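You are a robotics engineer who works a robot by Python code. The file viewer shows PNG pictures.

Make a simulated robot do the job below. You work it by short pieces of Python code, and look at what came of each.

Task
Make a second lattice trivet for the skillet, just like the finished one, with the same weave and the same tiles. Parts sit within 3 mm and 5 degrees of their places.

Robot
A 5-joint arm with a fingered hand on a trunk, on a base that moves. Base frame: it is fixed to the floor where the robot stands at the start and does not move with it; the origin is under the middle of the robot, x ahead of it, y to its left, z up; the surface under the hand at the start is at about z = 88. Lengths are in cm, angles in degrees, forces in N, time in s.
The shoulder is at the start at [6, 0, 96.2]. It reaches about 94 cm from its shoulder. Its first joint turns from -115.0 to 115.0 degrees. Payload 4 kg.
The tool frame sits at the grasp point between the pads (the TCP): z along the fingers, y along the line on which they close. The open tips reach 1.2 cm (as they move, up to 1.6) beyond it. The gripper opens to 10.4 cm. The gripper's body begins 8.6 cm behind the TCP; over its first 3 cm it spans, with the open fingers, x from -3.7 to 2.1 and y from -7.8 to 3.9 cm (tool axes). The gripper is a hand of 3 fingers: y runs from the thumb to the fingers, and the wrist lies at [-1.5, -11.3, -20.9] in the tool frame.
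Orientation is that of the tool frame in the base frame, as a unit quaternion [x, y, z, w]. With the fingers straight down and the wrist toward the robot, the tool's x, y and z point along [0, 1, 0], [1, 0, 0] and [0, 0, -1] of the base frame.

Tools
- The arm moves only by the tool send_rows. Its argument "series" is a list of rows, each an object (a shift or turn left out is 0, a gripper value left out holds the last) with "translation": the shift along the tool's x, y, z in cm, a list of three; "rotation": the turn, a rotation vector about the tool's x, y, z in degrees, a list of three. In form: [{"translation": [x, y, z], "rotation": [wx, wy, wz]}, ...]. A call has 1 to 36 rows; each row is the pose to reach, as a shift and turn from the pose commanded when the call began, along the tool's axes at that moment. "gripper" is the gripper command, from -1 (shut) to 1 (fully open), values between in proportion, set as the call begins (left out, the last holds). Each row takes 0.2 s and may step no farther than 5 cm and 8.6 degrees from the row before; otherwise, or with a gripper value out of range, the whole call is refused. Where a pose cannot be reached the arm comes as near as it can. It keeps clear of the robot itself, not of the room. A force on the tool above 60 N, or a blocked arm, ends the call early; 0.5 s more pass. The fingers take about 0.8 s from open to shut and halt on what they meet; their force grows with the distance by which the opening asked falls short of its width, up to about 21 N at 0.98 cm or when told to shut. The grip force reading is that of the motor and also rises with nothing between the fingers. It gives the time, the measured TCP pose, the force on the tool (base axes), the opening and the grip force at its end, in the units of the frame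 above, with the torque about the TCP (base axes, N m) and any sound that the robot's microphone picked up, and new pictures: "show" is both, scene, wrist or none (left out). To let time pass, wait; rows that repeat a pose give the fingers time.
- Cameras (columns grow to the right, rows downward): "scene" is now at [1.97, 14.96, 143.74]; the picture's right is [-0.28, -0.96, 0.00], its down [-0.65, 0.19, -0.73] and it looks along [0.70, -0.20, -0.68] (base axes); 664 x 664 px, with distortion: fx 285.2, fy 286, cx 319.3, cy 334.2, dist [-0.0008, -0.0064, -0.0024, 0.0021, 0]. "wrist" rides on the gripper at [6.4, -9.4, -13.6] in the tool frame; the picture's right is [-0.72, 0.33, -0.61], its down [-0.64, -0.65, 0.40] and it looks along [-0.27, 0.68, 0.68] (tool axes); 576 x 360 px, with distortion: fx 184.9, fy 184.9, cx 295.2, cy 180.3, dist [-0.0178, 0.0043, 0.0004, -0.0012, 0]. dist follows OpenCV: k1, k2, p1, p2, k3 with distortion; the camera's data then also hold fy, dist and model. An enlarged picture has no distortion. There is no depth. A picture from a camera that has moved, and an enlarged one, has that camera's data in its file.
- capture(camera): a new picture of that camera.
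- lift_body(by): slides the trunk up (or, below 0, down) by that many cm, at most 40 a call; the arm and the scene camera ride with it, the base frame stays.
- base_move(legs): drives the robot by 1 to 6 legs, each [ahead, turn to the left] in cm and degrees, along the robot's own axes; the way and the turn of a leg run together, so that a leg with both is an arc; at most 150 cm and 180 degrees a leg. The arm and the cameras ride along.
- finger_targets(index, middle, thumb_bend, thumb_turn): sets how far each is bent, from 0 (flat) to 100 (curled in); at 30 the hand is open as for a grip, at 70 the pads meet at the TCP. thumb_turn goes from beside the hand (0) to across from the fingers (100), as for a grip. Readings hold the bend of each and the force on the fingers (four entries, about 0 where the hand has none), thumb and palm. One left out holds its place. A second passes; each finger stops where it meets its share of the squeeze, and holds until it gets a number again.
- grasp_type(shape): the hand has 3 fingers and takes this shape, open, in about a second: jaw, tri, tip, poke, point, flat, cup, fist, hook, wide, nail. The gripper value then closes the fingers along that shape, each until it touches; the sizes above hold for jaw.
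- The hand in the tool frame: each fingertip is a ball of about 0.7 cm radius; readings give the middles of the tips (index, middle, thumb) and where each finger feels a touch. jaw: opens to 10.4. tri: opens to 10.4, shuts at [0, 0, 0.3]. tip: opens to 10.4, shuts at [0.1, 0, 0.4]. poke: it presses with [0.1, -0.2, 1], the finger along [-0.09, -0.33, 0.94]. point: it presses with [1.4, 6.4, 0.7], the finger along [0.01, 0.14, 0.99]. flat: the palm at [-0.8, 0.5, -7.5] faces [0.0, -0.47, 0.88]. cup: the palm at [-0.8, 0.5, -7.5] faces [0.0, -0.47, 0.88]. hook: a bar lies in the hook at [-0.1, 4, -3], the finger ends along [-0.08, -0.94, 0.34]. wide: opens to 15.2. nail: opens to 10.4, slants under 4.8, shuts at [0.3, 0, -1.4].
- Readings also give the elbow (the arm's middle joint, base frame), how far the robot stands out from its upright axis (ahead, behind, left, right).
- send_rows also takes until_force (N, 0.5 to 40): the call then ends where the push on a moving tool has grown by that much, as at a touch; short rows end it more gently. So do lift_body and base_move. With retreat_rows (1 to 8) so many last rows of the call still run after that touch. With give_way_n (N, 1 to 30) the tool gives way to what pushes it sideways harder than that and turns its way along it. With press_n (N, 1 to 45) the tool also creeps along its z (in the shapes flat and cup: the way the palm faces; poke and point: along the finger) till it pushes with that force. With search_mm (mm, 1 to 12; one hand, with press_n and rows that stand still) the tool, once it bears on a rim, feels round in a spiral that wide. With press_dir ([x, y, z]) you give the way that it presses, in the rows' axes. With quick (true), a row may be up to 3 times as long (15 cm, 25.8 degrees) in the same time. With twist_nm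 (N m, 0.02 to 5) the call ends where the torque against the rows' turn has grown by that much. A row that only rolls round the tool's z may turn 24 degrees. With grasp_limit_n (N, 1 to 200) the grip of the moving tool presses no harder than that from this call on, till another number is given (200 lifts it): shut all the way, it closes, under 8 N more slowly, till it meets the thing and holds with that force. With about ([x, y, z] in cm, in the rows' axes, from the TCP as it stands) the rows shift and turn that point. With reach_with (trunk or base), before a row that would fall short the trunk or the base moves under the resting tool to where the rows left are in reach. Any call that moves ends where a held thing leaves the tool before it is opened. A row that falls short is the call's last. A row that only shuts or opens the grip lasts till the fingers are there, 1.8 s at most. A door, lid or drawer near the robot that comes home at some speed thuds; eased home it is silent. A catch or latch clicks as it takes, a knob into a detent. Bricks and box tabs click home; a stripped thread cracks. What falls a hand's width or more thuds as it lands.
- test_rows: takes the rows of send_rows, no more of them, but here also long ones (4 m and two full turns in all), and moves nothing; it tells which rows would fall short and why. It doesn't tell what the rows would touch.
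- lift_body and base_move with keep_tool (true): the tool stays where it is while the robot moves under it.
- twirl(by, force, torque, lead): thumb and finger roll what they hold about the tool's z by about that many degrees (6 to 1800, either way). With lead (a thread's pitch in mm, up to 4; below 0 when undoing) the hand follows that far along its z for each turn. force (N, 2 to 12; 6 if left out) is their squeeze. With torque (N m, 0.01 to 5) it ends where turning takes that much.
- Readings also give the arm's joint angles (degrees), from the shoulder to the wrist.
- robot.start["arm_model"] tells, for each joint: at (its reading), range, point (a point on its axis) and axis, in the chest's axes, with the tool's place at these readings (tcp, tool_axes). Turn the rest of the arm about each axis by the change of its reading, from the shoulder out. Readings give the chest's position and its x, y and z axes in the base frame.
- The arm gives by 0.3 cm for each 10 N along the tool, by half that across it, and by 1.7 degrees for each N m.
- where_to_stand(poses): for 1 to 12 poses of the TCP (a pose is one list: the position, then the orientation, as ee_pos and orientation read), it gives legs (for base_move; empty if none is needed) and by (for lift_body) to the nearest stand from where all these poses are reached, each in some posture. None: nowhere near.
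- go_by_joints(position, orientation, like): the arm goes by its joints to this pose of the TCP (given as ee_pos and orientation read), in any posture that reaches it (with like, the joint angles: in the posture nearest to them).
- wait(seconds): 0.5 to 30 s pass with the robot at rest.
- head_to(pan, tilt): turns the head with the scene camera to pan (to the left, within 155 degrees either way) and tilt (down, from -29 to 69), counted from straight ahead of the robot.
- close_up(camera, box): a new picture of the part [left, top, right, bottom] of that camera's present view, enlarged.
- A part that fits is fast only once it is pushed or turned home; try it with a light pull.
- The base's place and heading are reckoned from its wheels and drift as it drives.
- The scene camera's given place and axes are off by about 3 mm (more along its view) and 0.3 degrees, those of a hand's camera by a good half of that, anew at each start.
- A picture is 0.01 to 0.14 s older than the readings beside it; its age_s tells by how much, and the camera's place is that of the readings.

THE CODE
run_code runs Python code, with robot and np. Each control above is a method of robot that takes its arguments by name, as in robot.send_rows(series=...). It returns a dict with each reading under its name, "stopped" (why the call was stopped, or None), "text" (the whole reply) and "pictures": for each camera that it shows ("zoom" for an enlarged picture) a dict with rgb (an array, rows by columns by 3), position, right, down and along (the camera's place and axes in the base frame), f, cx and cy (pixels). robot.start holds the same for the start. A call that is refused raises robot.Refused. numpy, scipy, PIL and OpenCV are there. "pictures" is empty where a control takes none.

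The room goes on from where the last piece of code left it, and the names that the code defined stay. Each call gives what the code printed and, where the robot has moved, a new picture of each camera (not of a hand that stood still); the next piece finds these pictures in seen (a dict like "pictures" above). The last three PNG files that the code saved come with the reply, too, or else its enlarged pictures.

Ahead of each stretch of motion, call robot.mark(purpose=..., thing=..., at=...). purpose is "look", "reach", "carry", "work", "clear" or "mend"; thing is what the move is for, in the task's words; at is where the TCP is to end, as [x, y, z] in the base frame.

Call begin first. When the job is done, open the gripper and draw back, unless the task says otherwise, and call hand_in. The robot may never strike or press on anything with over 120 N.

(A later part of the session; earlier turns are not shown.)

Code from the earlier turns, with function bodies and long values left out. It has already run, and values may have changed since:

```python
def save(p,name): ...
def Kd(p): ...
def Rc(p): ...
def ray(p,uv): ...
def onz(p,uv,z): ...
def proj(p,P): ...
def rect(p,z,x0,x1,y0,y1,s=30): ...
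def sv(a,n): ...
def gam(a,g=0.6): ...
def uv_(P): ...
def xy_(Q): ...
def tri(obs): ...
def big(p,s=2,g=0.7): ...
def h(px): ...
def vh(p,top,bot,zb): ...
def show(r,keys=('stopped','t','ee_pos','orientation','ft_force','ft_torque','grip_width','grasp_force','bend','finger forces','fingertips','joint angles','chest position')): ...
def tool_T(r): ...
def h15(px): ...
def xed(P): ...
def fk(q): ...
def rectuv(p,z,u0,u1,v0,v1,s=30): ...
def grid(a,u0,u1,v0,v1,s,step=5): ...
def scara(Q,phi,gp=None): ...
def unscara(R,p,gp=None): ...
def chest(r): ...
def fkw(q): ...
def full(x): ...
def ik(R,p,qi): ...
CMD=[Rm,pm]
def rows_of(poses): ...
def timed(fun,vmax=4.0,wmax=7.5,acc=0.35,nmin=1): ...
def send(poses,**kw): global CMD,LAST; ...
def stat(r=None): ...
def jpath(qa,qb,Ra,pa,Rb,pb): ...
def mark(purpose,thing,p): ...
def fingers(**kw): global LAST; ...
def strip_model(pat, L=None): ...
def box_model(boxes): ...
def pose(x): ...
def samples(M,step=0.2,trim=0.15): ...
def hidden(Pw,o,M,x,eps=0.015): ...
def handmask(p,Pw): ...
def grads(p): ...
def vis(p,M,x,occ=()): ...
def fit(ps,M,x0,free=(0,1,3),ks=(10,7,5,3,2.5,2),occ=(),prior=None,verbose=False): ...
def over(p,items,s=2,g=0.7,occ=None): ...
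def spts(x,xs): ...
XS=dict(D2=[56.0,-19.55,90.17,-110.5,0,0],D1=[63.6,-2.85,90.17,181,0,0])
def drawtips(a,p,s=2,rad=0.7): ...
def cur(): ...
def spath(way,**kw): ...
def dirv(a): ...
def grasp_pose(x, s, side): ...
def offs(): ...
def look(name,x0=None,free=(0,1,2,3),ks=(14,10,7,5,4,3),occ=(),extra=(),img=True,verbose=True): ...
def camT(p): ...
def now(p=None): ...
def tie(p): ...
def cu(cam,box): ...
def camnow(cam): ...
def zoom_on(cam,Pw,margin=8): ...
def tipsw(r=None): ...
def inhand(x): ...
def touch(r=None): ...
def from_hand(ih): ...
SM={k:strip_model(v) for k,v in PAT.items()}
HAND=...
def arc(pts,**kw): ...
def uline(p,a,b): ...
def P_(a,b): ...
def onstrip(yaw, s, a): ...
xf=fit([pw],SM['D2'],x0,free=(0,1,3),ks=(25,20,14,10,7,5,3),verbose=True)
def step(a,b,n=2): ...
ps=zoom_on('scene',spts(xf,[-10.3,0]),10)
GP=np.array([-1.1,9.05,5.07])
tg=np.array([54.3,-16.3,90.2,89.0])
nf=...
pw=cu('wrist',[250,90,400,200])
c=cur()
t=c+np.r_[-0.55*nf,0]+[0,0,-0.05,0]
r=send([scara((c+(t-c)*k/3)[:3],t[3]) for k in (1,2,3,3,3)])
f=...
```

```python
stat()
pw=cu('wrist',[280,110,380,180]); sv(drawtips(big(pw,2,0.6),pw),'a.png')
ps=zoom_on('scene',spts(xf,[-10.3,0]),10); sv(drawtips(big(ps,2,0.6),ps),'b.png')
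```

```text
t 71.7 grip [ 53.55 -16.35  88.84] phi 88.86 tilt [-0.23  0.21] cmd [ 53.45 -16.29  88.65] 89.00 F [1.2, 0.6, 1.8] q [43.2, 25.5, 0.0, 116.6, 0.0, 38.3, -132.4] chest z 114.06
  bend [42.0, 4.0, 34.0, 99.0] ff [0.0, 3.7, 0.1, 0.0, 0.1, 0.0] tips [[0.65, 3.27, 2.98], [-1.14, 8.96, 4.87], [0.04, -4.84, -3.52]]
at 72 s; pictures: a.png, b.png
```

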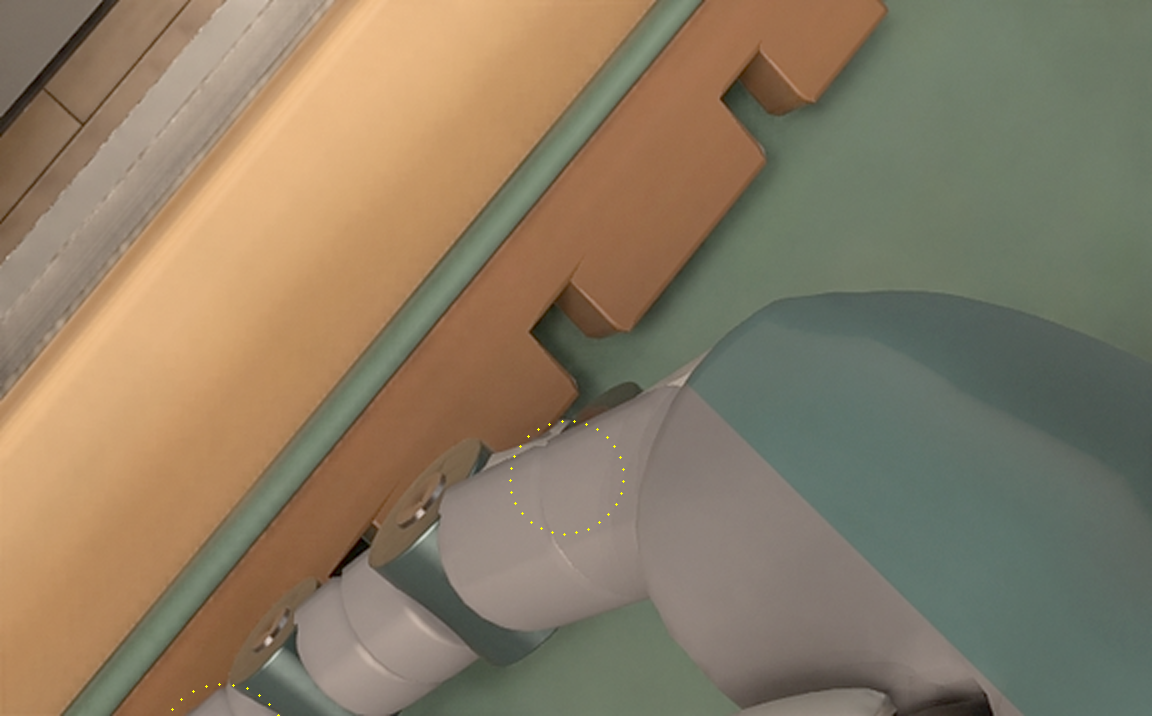

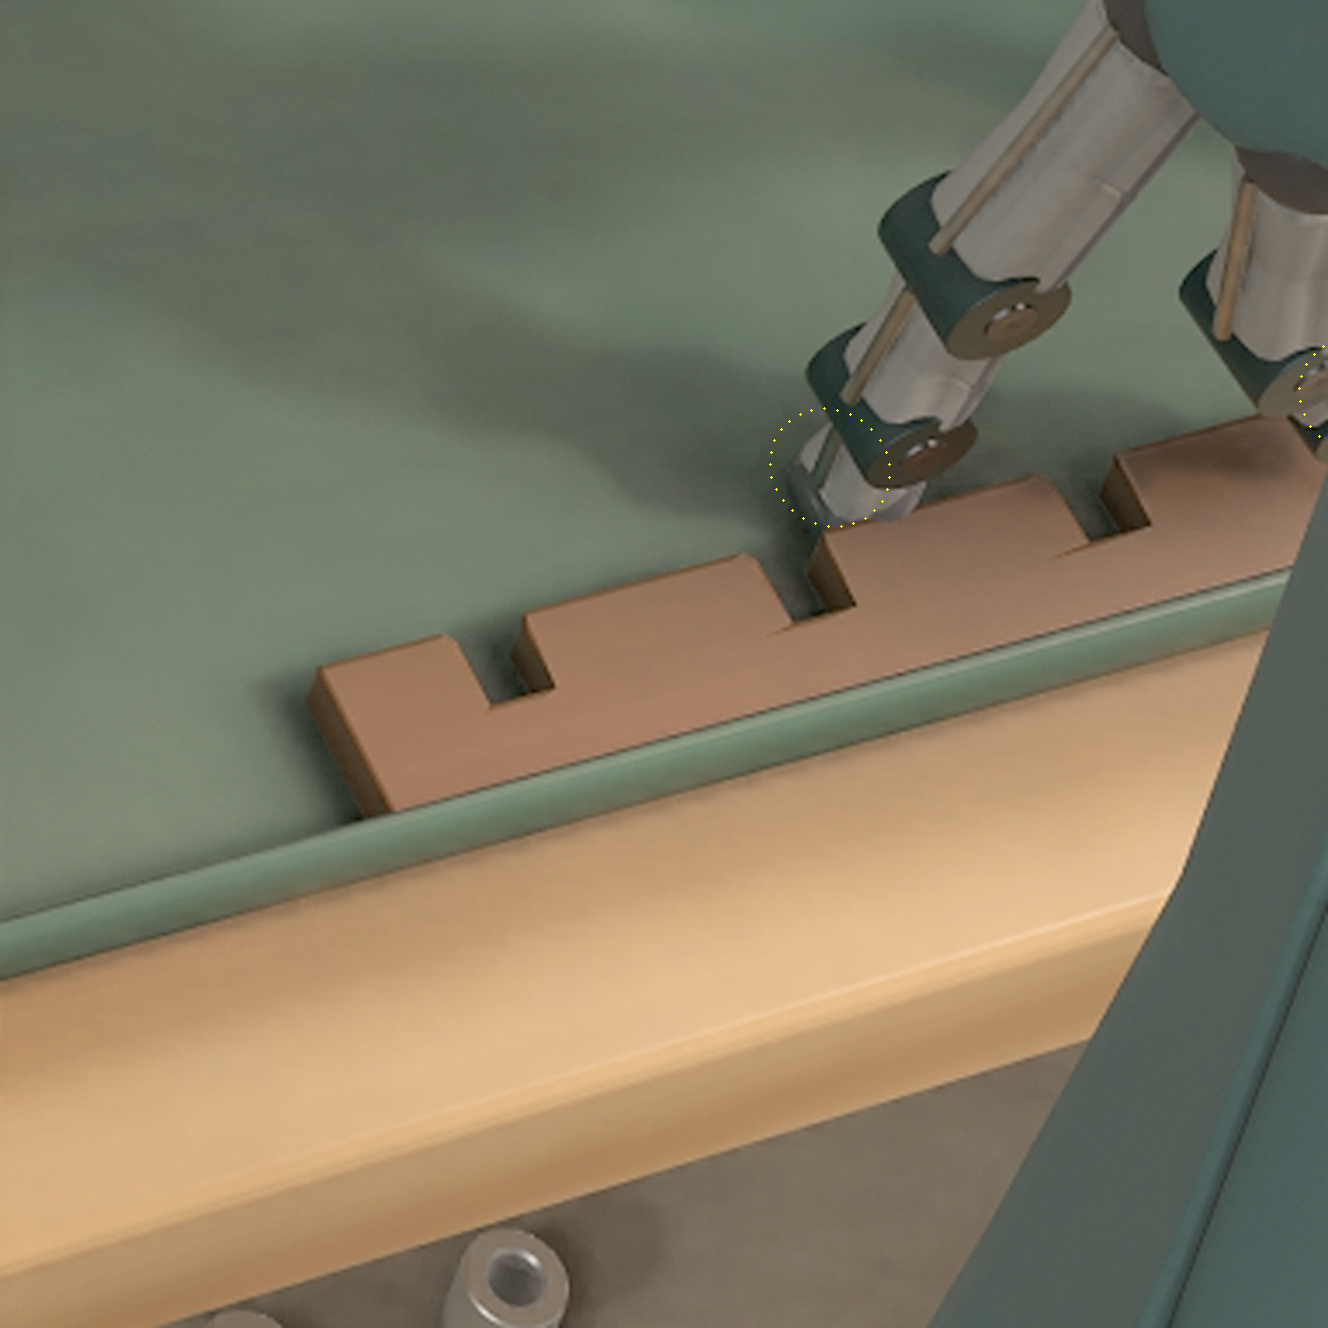

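```python
c0=cur(); pts=[(0.15,0.03),(0.2,0.49),(0.3,0.9),(0.47,1.24),(0.69,1.5),(0.98,1.68),(1.28,1.78)]
mark('mend','fallen dark strip',CMD[1]-1.28*xy_(nf)+[0,0,1.78])
send([scara(c0[:3]-a*nf+[0,0,b],c0[3]) for a,b in pts]); stat(); print(touch())
pw=cu('wrist',[250,90,400,200]); sv(drawtips(big(pw,2,0.6),pw),'a.png')
ps=zoom_on('scene',spts(xf,[-10.3,0]),10); sv(big(ps,1.5,0.6),'b.png')
```

```text
t 73.8 grip [ 52.03 -16.18  90.51] phi 88.83 tilt [0.04 0.14] cmd [ 52.17 -16.26  90.43] 89.00 F [-0.4, 0.0, 1.3] q [44.4, 22.0, 0.0, 118.6, 0.0, 39.3, -133.4] chest z 114.05
  bend [42.0, 0.0, 34.0, 98.0] ff [0.0, 0.6, 0.1, 0.1, 0.1, 0.0] tips [[0.65, 3.27, 2.98], [-0.52, 10.34, 4.57], [0.04, -4.84, -3.52]]
[None, [-0.07, 10.78, 5.15], None]
at 74 s; pictures: scene, wrist, a.png, b.png
```

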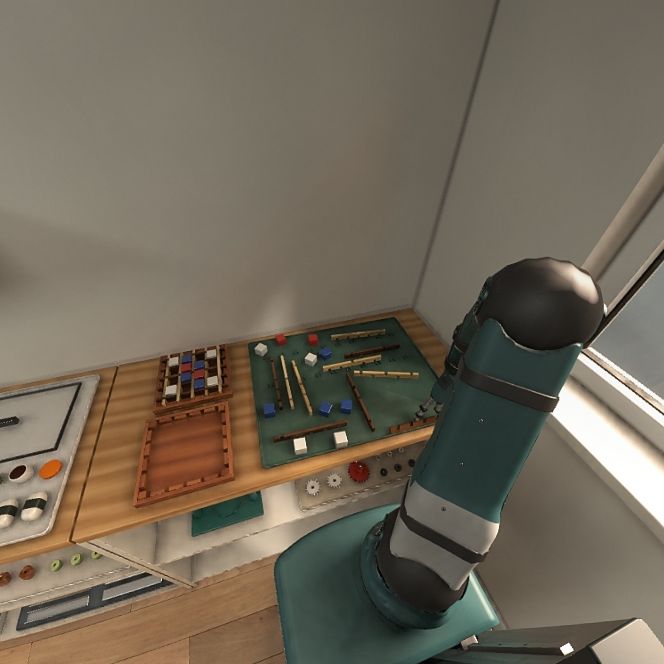

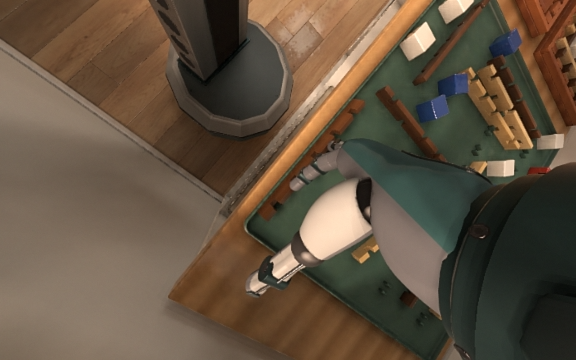

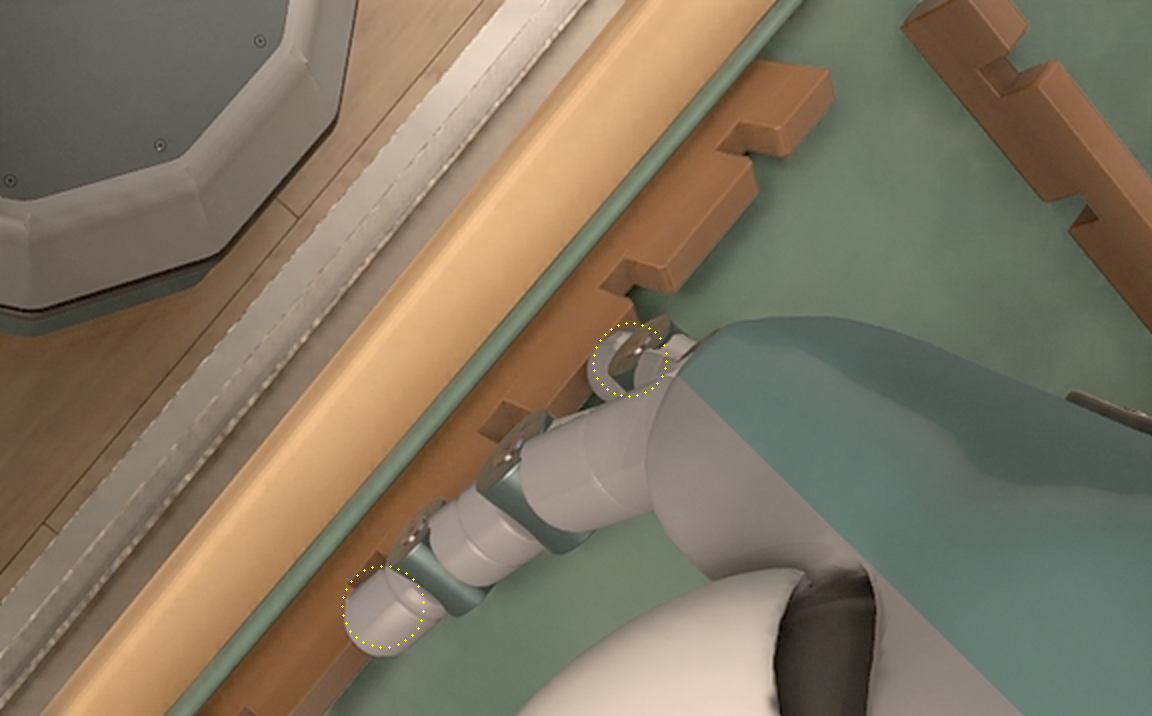

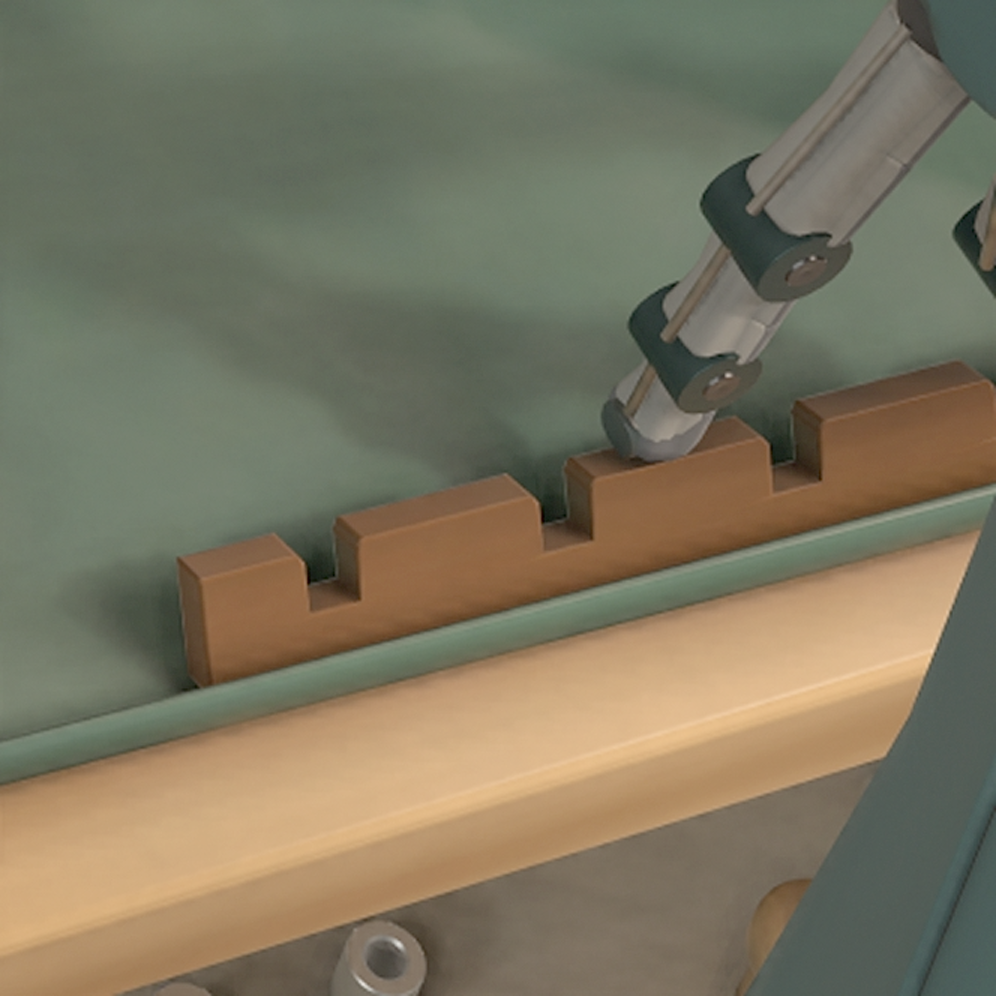

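```python
HAND=np.array([[576,150],[470,160],[400,150],[352,134],[335,138],[322,138],[320,150],[305,160],[286,182],[290,194],[303,194],[300,225],[272,248],[256,268],[244,288],[252,299],[272,292],[300,272],[325,262],[368,238],[400,270],[436,320],[445,360],[576,360]],float)
pw2=cu('wrist',[235,160,330,240])
for r0 in(-20,-30,-40):
    x0=np.array([51.0+2*np.sin(np.radians(-r0)),-18.4,90.1,-91,0,r0])
    x=fit([pw,pw2],SM['D2'],x0,free=(0,1,2,3,5),ks=(16,12,9,6,4,3),verbose=True)
    xs=fit([ps],SM['D2'],x,free=(0,1,3,5),ks=(20,14,10,7,5,3),verbose=True)
sv(drawtips(over(pw,[(SM['D2'],x)],g=0.6),pw),'a.png'); sv(over(ps,[(SM['D2'],xs)],1.5,g=0.6),'b.png')
pd=zoom_on('scene',spts(XS['D1'],[-10.3,10.3]),8); print(fit([pd],SM['D1'],[63.55,-3.1,90.1,181,0,0],ks=(20,14,10,7,5,3)))
```

```text
fit [ 51.95 -18.21  88.94 -91.45   0.   -77.22] n 386 rms 0.58
fit [ 51.84 -17.95  88.94 -91.88   0.   -65.88] n 348 rms 0.76
fit [ 52.02 -18.36  88.76 -91.47   0.   -72.34] n 303 rms 0.54
fit [ 51.92 -18.03  88.76 -91.86   0.   -65.9 ] n 302 rms 0.76
fit [ 51.91 -18.6   89.84 -89.88   0.   -71.02] n 313 rms 1.02
fit [ 51.43 -18.45  89.84 -91.88   0.   -65.83] n 282 rms 0.85
[ 62.73  -3.05  90.1  180.19   0.     0.  ]
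at 74 s; pictures: a.png, b.png
```

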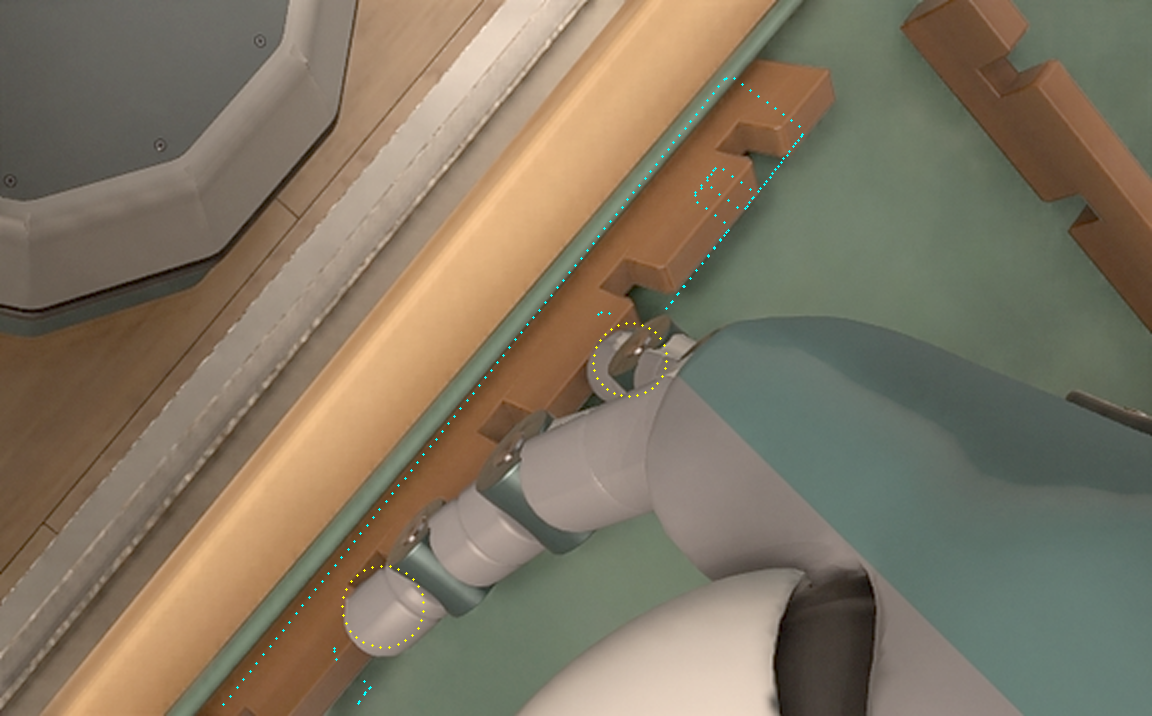

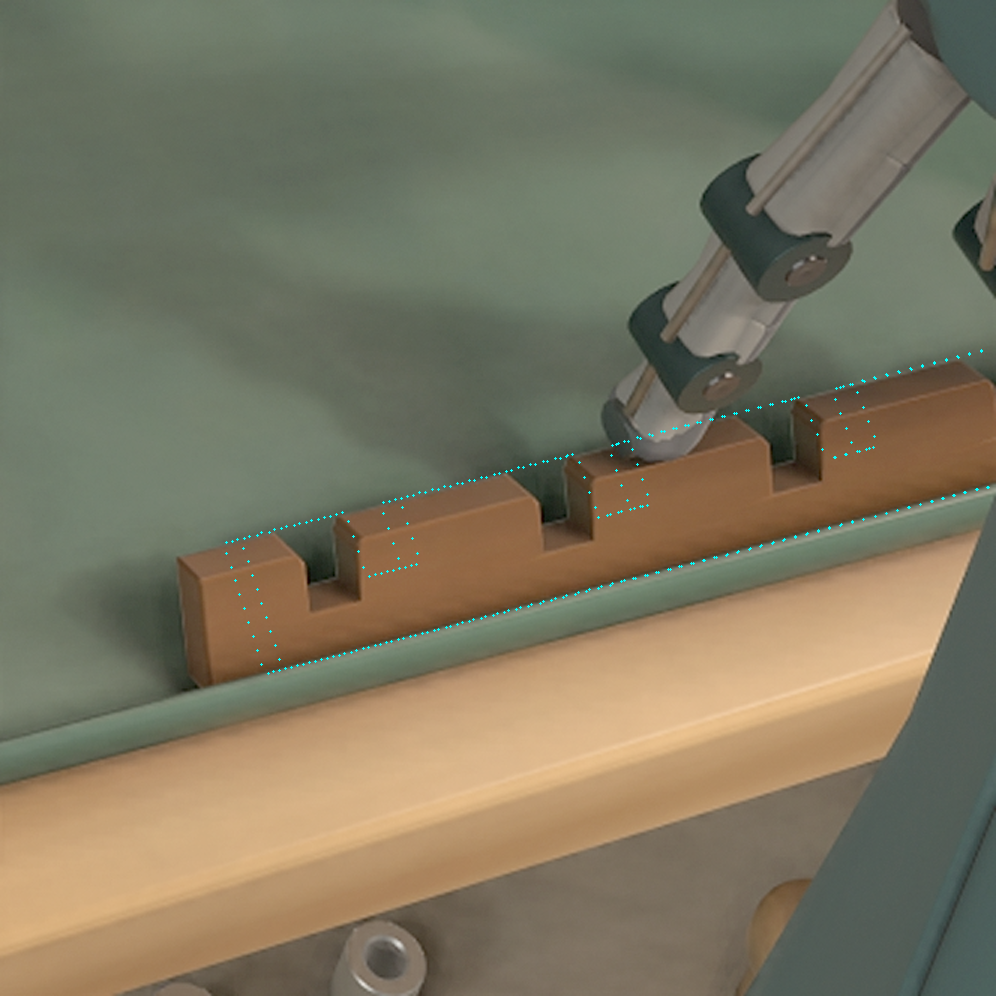

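```python
RIM=(dict(box_model([([-0.3,-30,-1.0],[0,30,0])]),join=False),[49.95,-18,89.15,-1.8,0,0])
for r0 in(-25,-35,-45):
    x0=np.array([50.3+2*np.sin(np.radians(-r0)),-17.3,89.95,-91.8,0,r0])
    xs=fit([ps],SM['D2'],x0,free=(0,1,3,5),ks=(25,20,14,10,7,5,3),occ=[RIM],verbose=True)
    x=fit([pw,pw2],SM['D2'],xs+[0.1,0.25,0,0,0,0],free=(0,1,2,3,5),ks=(10,8,6,4,3),occ=[RIM],verbose=True)
sv(drawtips(over(pw,[(SM['D2'],x)],g=0.6),pw),'a.png'); sv(over(ps,[(SM['D2'],xs)],1.5,g=0.6),'b.png'); print(uv_(tipsw()))
```

```text
fit [ 51.16 -17.53  89.95 -91.92   0.   -35.75] n 204 rms 0.90
fit [ 51.39 -17.27  90.03 -91.56   0.   -33.5 ] n 199 rms 0.69
fit [ 51.41 -17.45  89.95 -91.89   0.   -65.63] n 258 rms 1.10
fit [ 51.51 -17.29  89.8  -92.92   0.   -62.21] n 343 rms 1.29
fit [ 51.41 -17.45  89.95 -91.89   0.   -65.63] n 258 rms 1.08
fit [ 51.5  -17.28  89.8  -92.83   0.   -61.72] n 344 rms 1.27
[[ 50.32 -22.01  92.52]
 [ 51.61 -14.96  90.93]
 [ 50.79 -30.13  99.02]]
at 74 s; pictures: a.png, b.png
```

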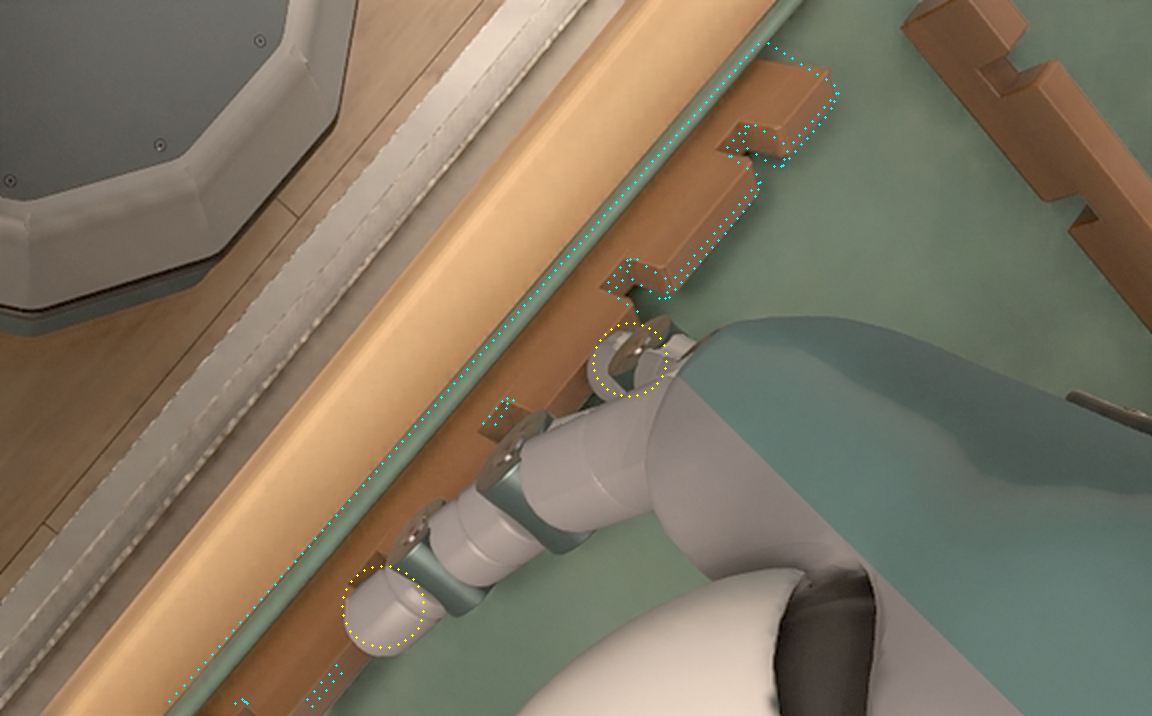

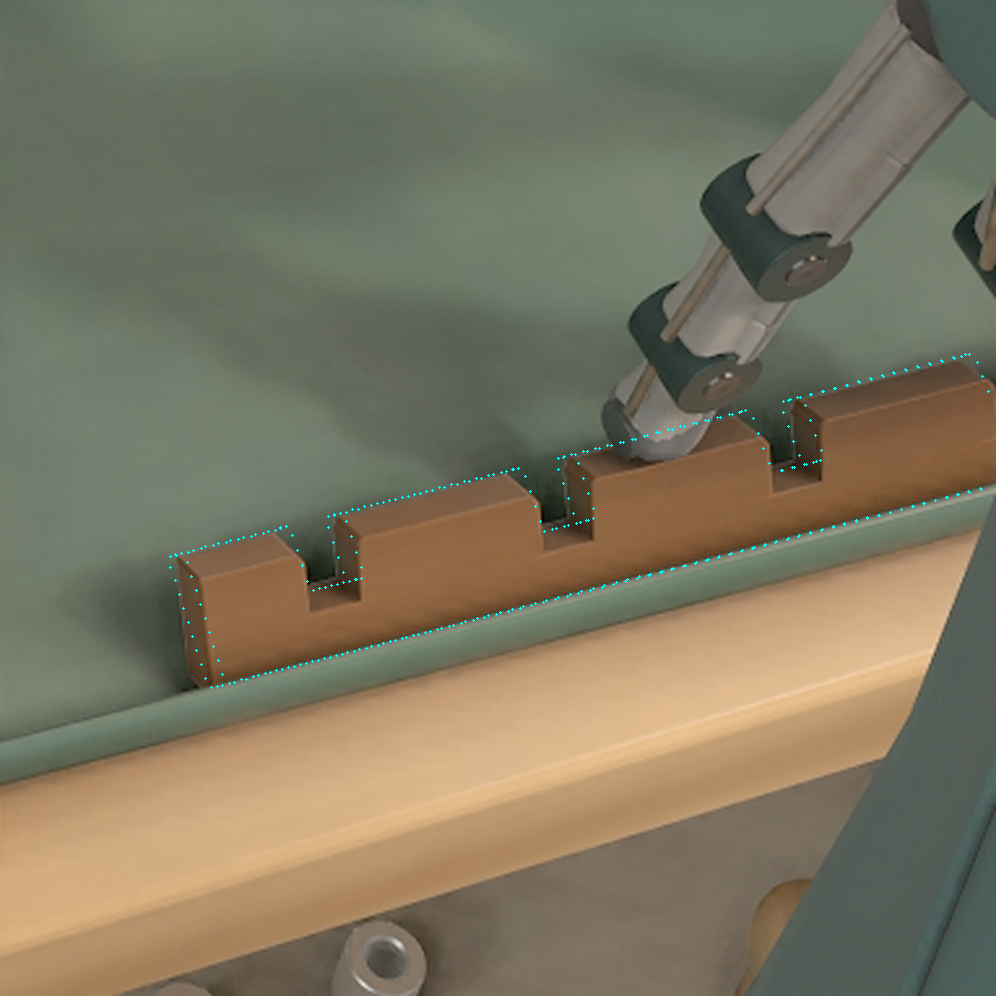

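```python
c0=cur(); nf=dirv(-1.7); pts=[(0.15,-0.08),(0.45,-0.06),(0.8,-0.03),(1.05,0.0)]
mark('mend','fallen dark strip',CMD[1]-1.05*xy_(nf))
send([scara(c0[:3]-a*nf+[0,0,b],c0[3]) for a,b in pts]); stat(); print(touch())
pw=cu('wrist',[250,90,400,200]); sv(drawtips(big(pw,2,0.6),pw),'a.png')
ps=zoom_on('scene',spts(xf,[-11.3,0]),10); sv(big(ps,1.5,0.6),'b.png')
```

```text
t 74.9 grip [ 51.12 -16.28  90.53] phi 89.08 tilt [ 0.12 -0.22] cmd [ 51.12 -16.23  90.43] 89.00 F [-0.6, -0.1, -0.2] q [45.4, 21.0, 0.0, 120.1, 0.0, 38.8, -134.8] chest z 114.06
  bend [42.0, 1.0, 34.0, 99.0] ff [0.1, 0.1, 0.0, 0.0, 0.0, 0.0] tips [[0.65, 3.27, 2.98], [-1.07, 9.64, 4.84], [0.04, -4.84, -3.52]]
None
at 75 s; pictures: scene, wrist, a.png, b.png
```

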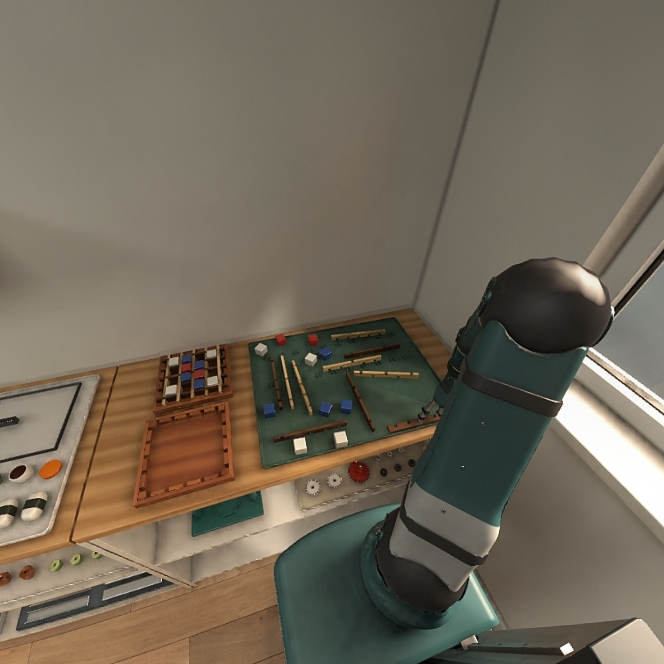

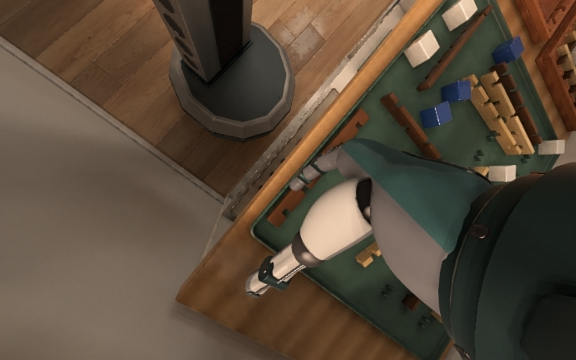

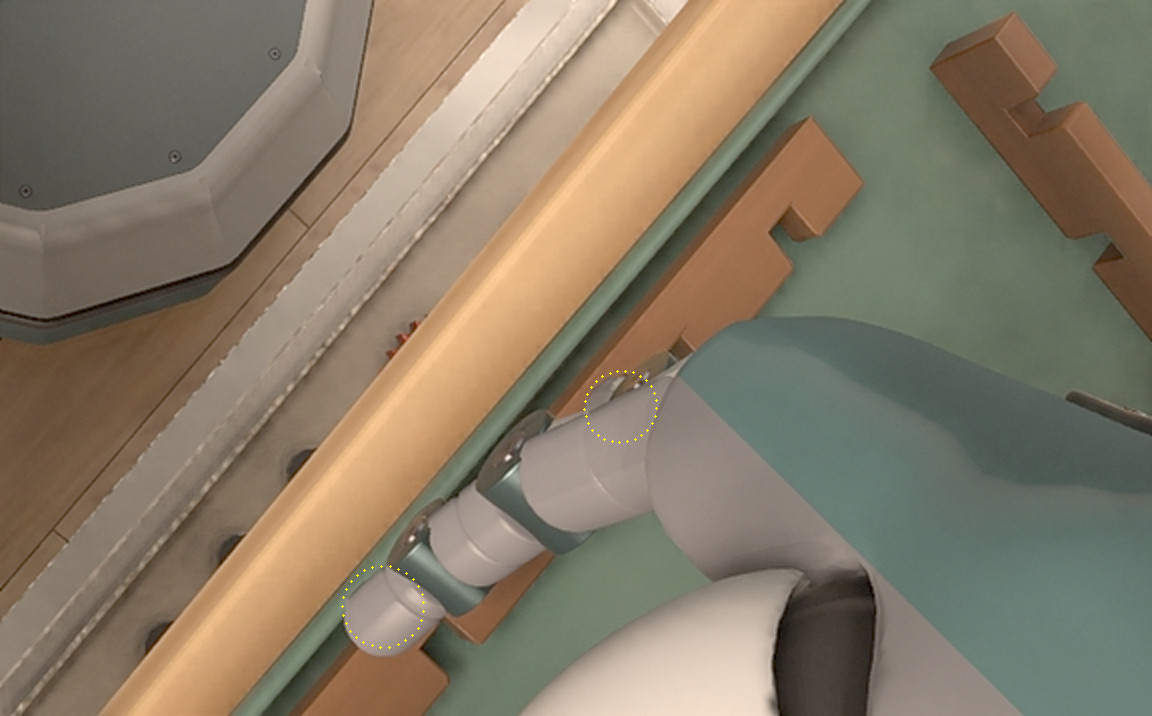

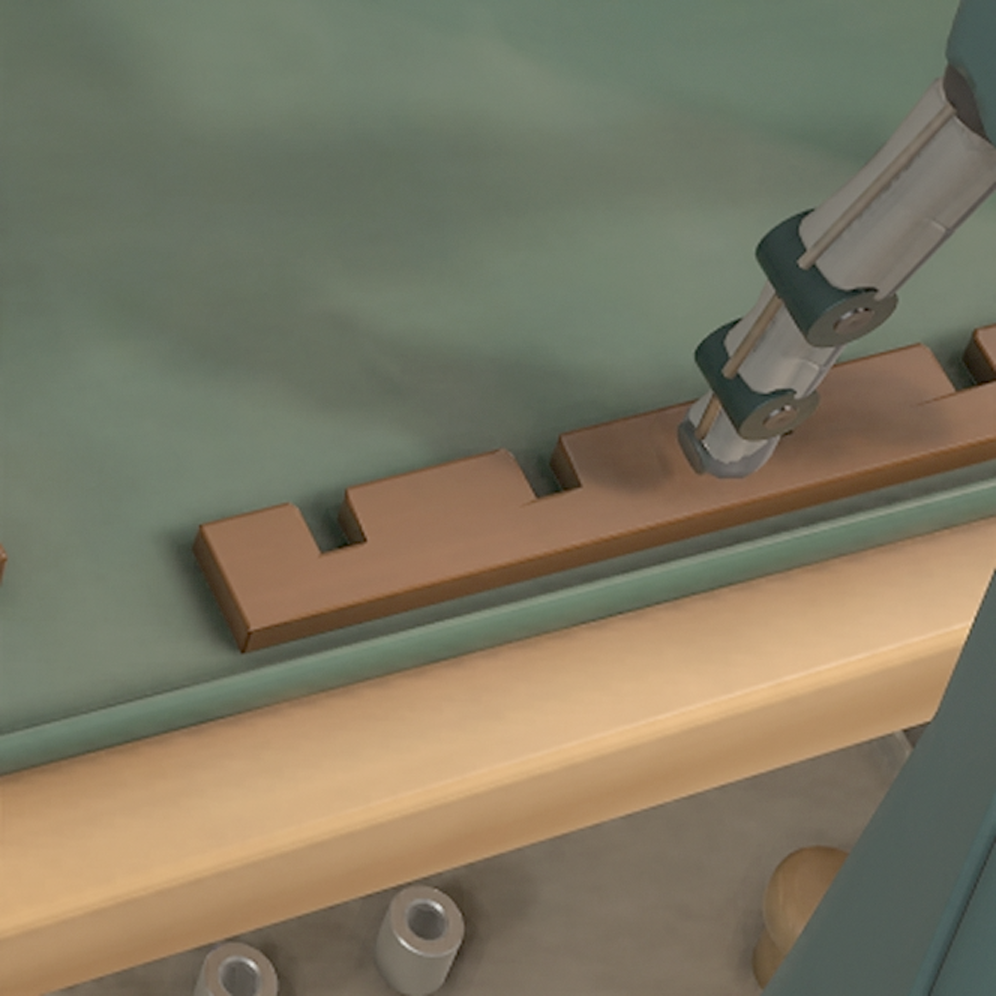

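```python
x0=np.array([52.9,-17.3,88.54,-91.8,0,-90])
xs=fit([ps],SM['D2'],x0,free=(0,1,3),ks=(30,25,20,14,10,7,5,3),occ=[RIM],verbose=True)
xf=fit([pw],SM['D2'],xs+[0.14,0.25,0,0,0,0],free=(0,1,3),ks=(10,8,6,4,3),occ=[RIM],verbose=True)
GP=np.array([-1.09,9.11,5.07]); nf=dirv(xf[3]+90); sf=dirv(xf[3])
tg=np.r_[xf[:3]+1.3*nf-2*sf,xf[3]]; tg[2]=89.3
c=cur(); mark('mend','fallen dark strip',scara(tg[:3],tg[3])[1])
send(spath([c,c+[0,0,1.5,-8],(c+tg)/2+[0,0,2.5,0],tg+[0,0,1.8,0]]))
LAST=robot.grasp_type(shape='flat'); stat()
send(spath([cur(),tg],vmax=0.8)); stat()
for i in range(6):
    f=step(0,-0.12,1)
    if f>0.5: break
```

```text
fit [ 52.36 -17.52  88.54 -91.72   0.   -90.  ] n 215 rms 0.84
fit [ 52.65 -17.32  88.54 -91.98   0.   -90.  ] n 113 rms 0.43
t 81.7 grip [ 53.84 -15.38  91.07] phi -92.09 tilt [ 0.15 -0.19] cmd [ 54.02 -15.37  91.1 ] -91.98 F [0.8, -1.3, 0.8] q [29.1, 13.1, 0.0, 130.9, 0.0, 35.8, 62.8] chest z 114.05
  bend [5.0, 1.0, 34.0, 10.0] ff [0.0, 0.0, 0.0, 0.0, 0.0, 0.0] tips [[1.08, 8.57, 3.95], [-1.07, 9.64, 4.84], [4.86, 6.88, -0.46]]
t 83.1 grip [ 53.97 -15.42  89.34] phi -92.09 tilt [ 0.15 -0.19] cmd [ 54.02 -15.37  89.3 ] -91.98 F [-0.1, 0.4, 0.1] q [29.0, 15.8, 0.0, 131.1, 0.0, 32.9, 62.8] chest z 114.05
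  bend [1.0, 1.0, 70.0, 0.0] ff [0.0, 0.0, 0.1, 0.0, 0.0, 0.1] tips [[1.28, 9.13, 3.84], [-1.07, 9.64, 4.84], [4.07, 7.26, -0.39]]
step 0 -0.12 -> [ 54.02 -15.37  89.18] f 0.0 F [-0.6  -0.47 -0.4 ] None [-1.07  9.64  4.84]
step 0 -0.12 -> [ 54.02 -15.37  89.06] f 0.1 F [ 1.04 -0.03  0.4 ] None [-1.07  9.64  4.84]
step 0 -0.12 -> [ 54.02 -15.37  88.94] f 0.1 F [ 0.21  0.37 -0.1 ] None [-1.07  9.64  4.84]
step 0 -0.12 -> [ 54.02 -15.37  88.82] f 0.0 F [ 1.03 -0.34  0.6 ] None [-1.07  9.64  4.84]
step 0 -0.12 -> [ 54.02 -15.37  88.7 ] f 0.0 F [ 0.06 -0.61  0.4 ] None [-1.07  9.64  4.84]
step 0 -0.12 -> [ 54.02 -15.37  88.58] f 1.1 F [ 0.08 -0.29  0.9 ] [None, [-1.03, 9.7, 5.47], None] [-1.07  9.64  4.84]
at 86 s; pictures: scene, wrist
```

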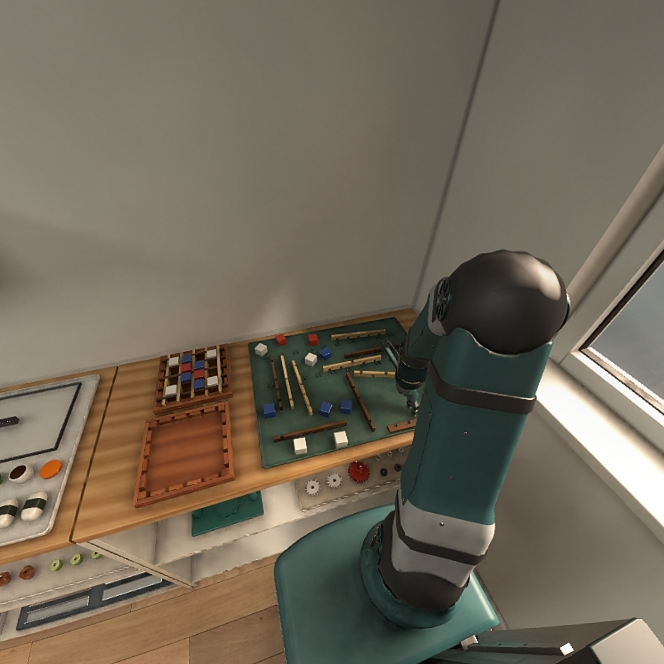

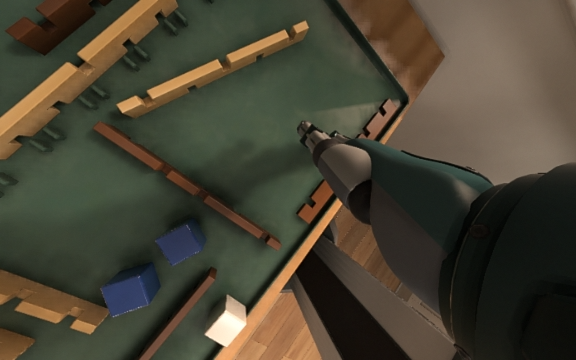

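```python
mark('mend','fallen dark strip',CMD[1]-1.5*xy_(nf))
f=step(0.2,0.07,1); f=step(1.05,0,4)
for i in range(7):
    if f>0.9: break
    f=step(0.1,0,1)
ps=zoom_on('scene',spts(xf,[-11.3,2]),10); sv(big(ps,1.5,0.6),'b.png')
```

```text
step 0.2 0.07 -> [ 53.82 -15.36  88.65] f 0.9 F [1.04 1.11 0.5 ] [None, [-0.98, 9.69, 5.41], None] [-1.11  9.6   4.81]
step 1.05 0 -> [ 52.77 -15.32  88.65] f 1.4 F [1.24 0.03 0.5 ] [None, [-1.13, 9.75, 5.36], None] [-1.13  9.69  4.8 ]
at 88 s; pictures: scene, wrist, b.png
```

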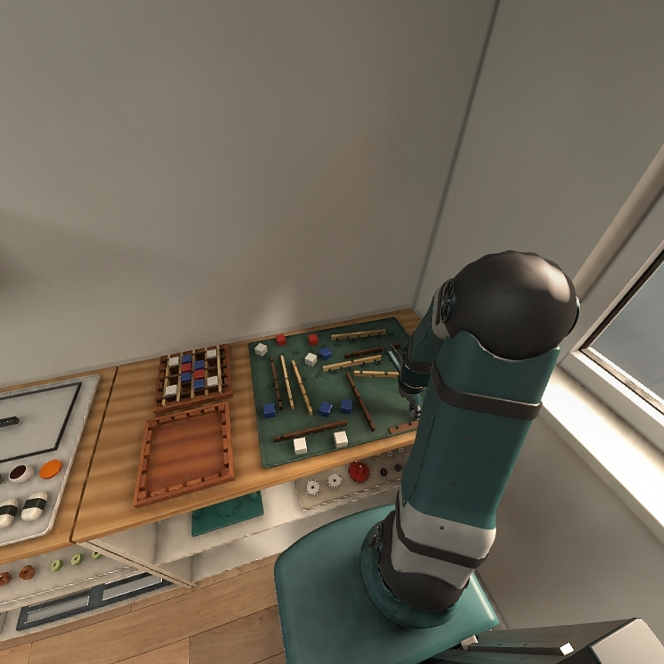

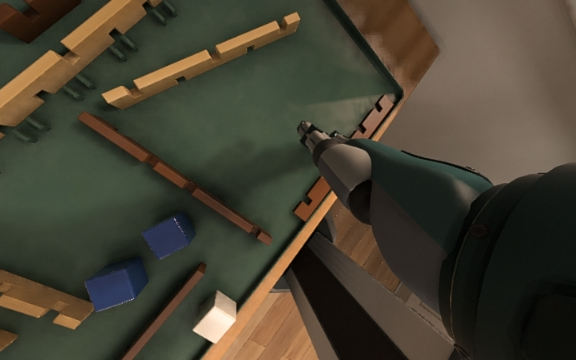

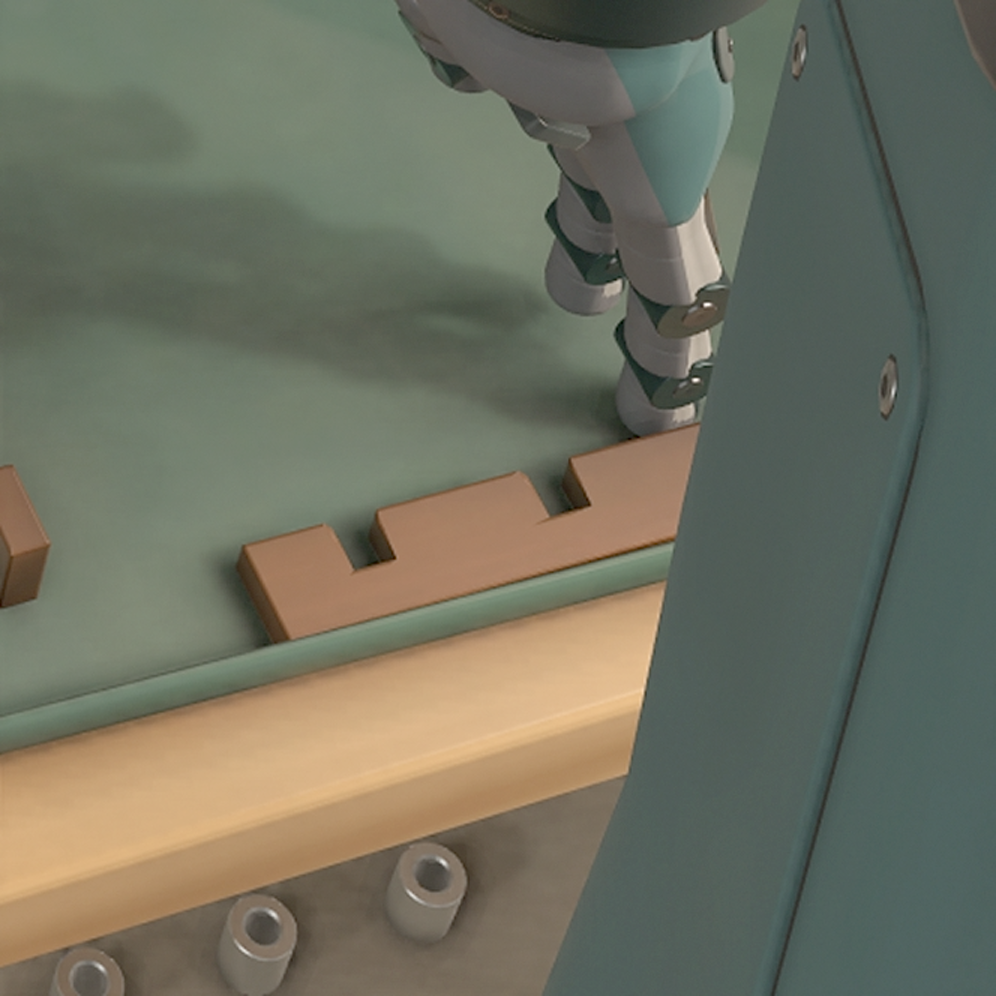

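```python
f=step(0.12,0.1,1)
for i in range(6):
    tch=touch()
    if f>1.0 and tch[1][0]<-1.4: break
    f=step(0.1,0,1)
```

```text
step 0.12 0.1 -> [ 52.65 -15.32  88.75] f 2.6 F [ 0.41 -1.13  2.6 ] [None, [-1.21, 9.04, 5.43], None] [-1.13  9.02  4.87]
step 0.1 0 -> [ 52.55 -15.32  88.75] f 2.1 F [ 1.9   0.62 -0.2 ] [None, [-1.31, 9.35, 5.19], None] [-1.13  9.43  5.03]
step 0.1 0 -> [ 52.45 -15.31  88.75] f 1.2 F [ 1.59 -0.5  -0.3 ] [None, [-1.62, 10.19, 4.55], None] [-1.   10.25  4.49]
at 90 s; pictures: scene, wrist
```

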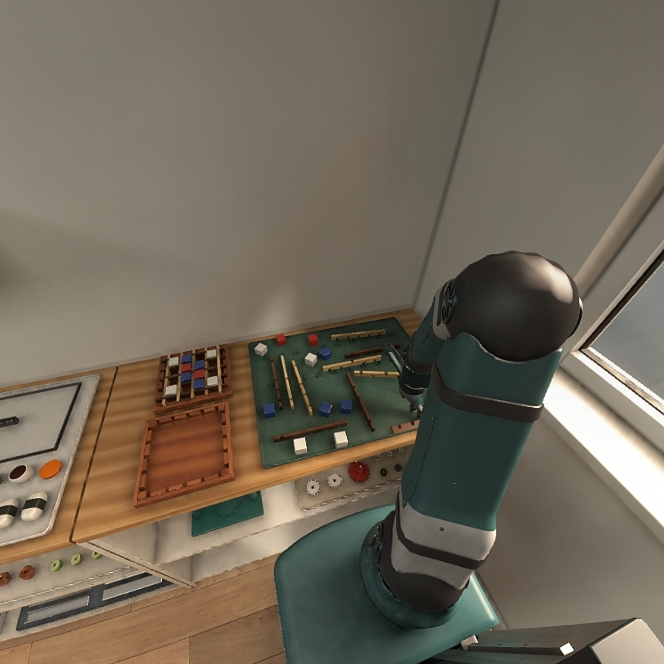

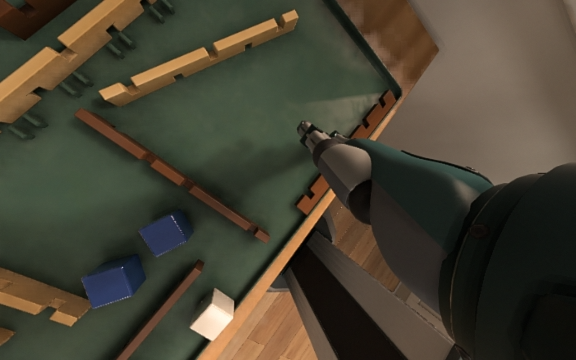

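```python
ps=zoom_on('scene',spts(xf,[-11.3,2]),10); sv(big(ps,1.5,0.6),'b.png')
pw=cu('wrist',[345,80,415,150]); sv(big(pw,2,0.6),'a.png')
```

```text
at 90 s; pictures: b.png, a.png
```

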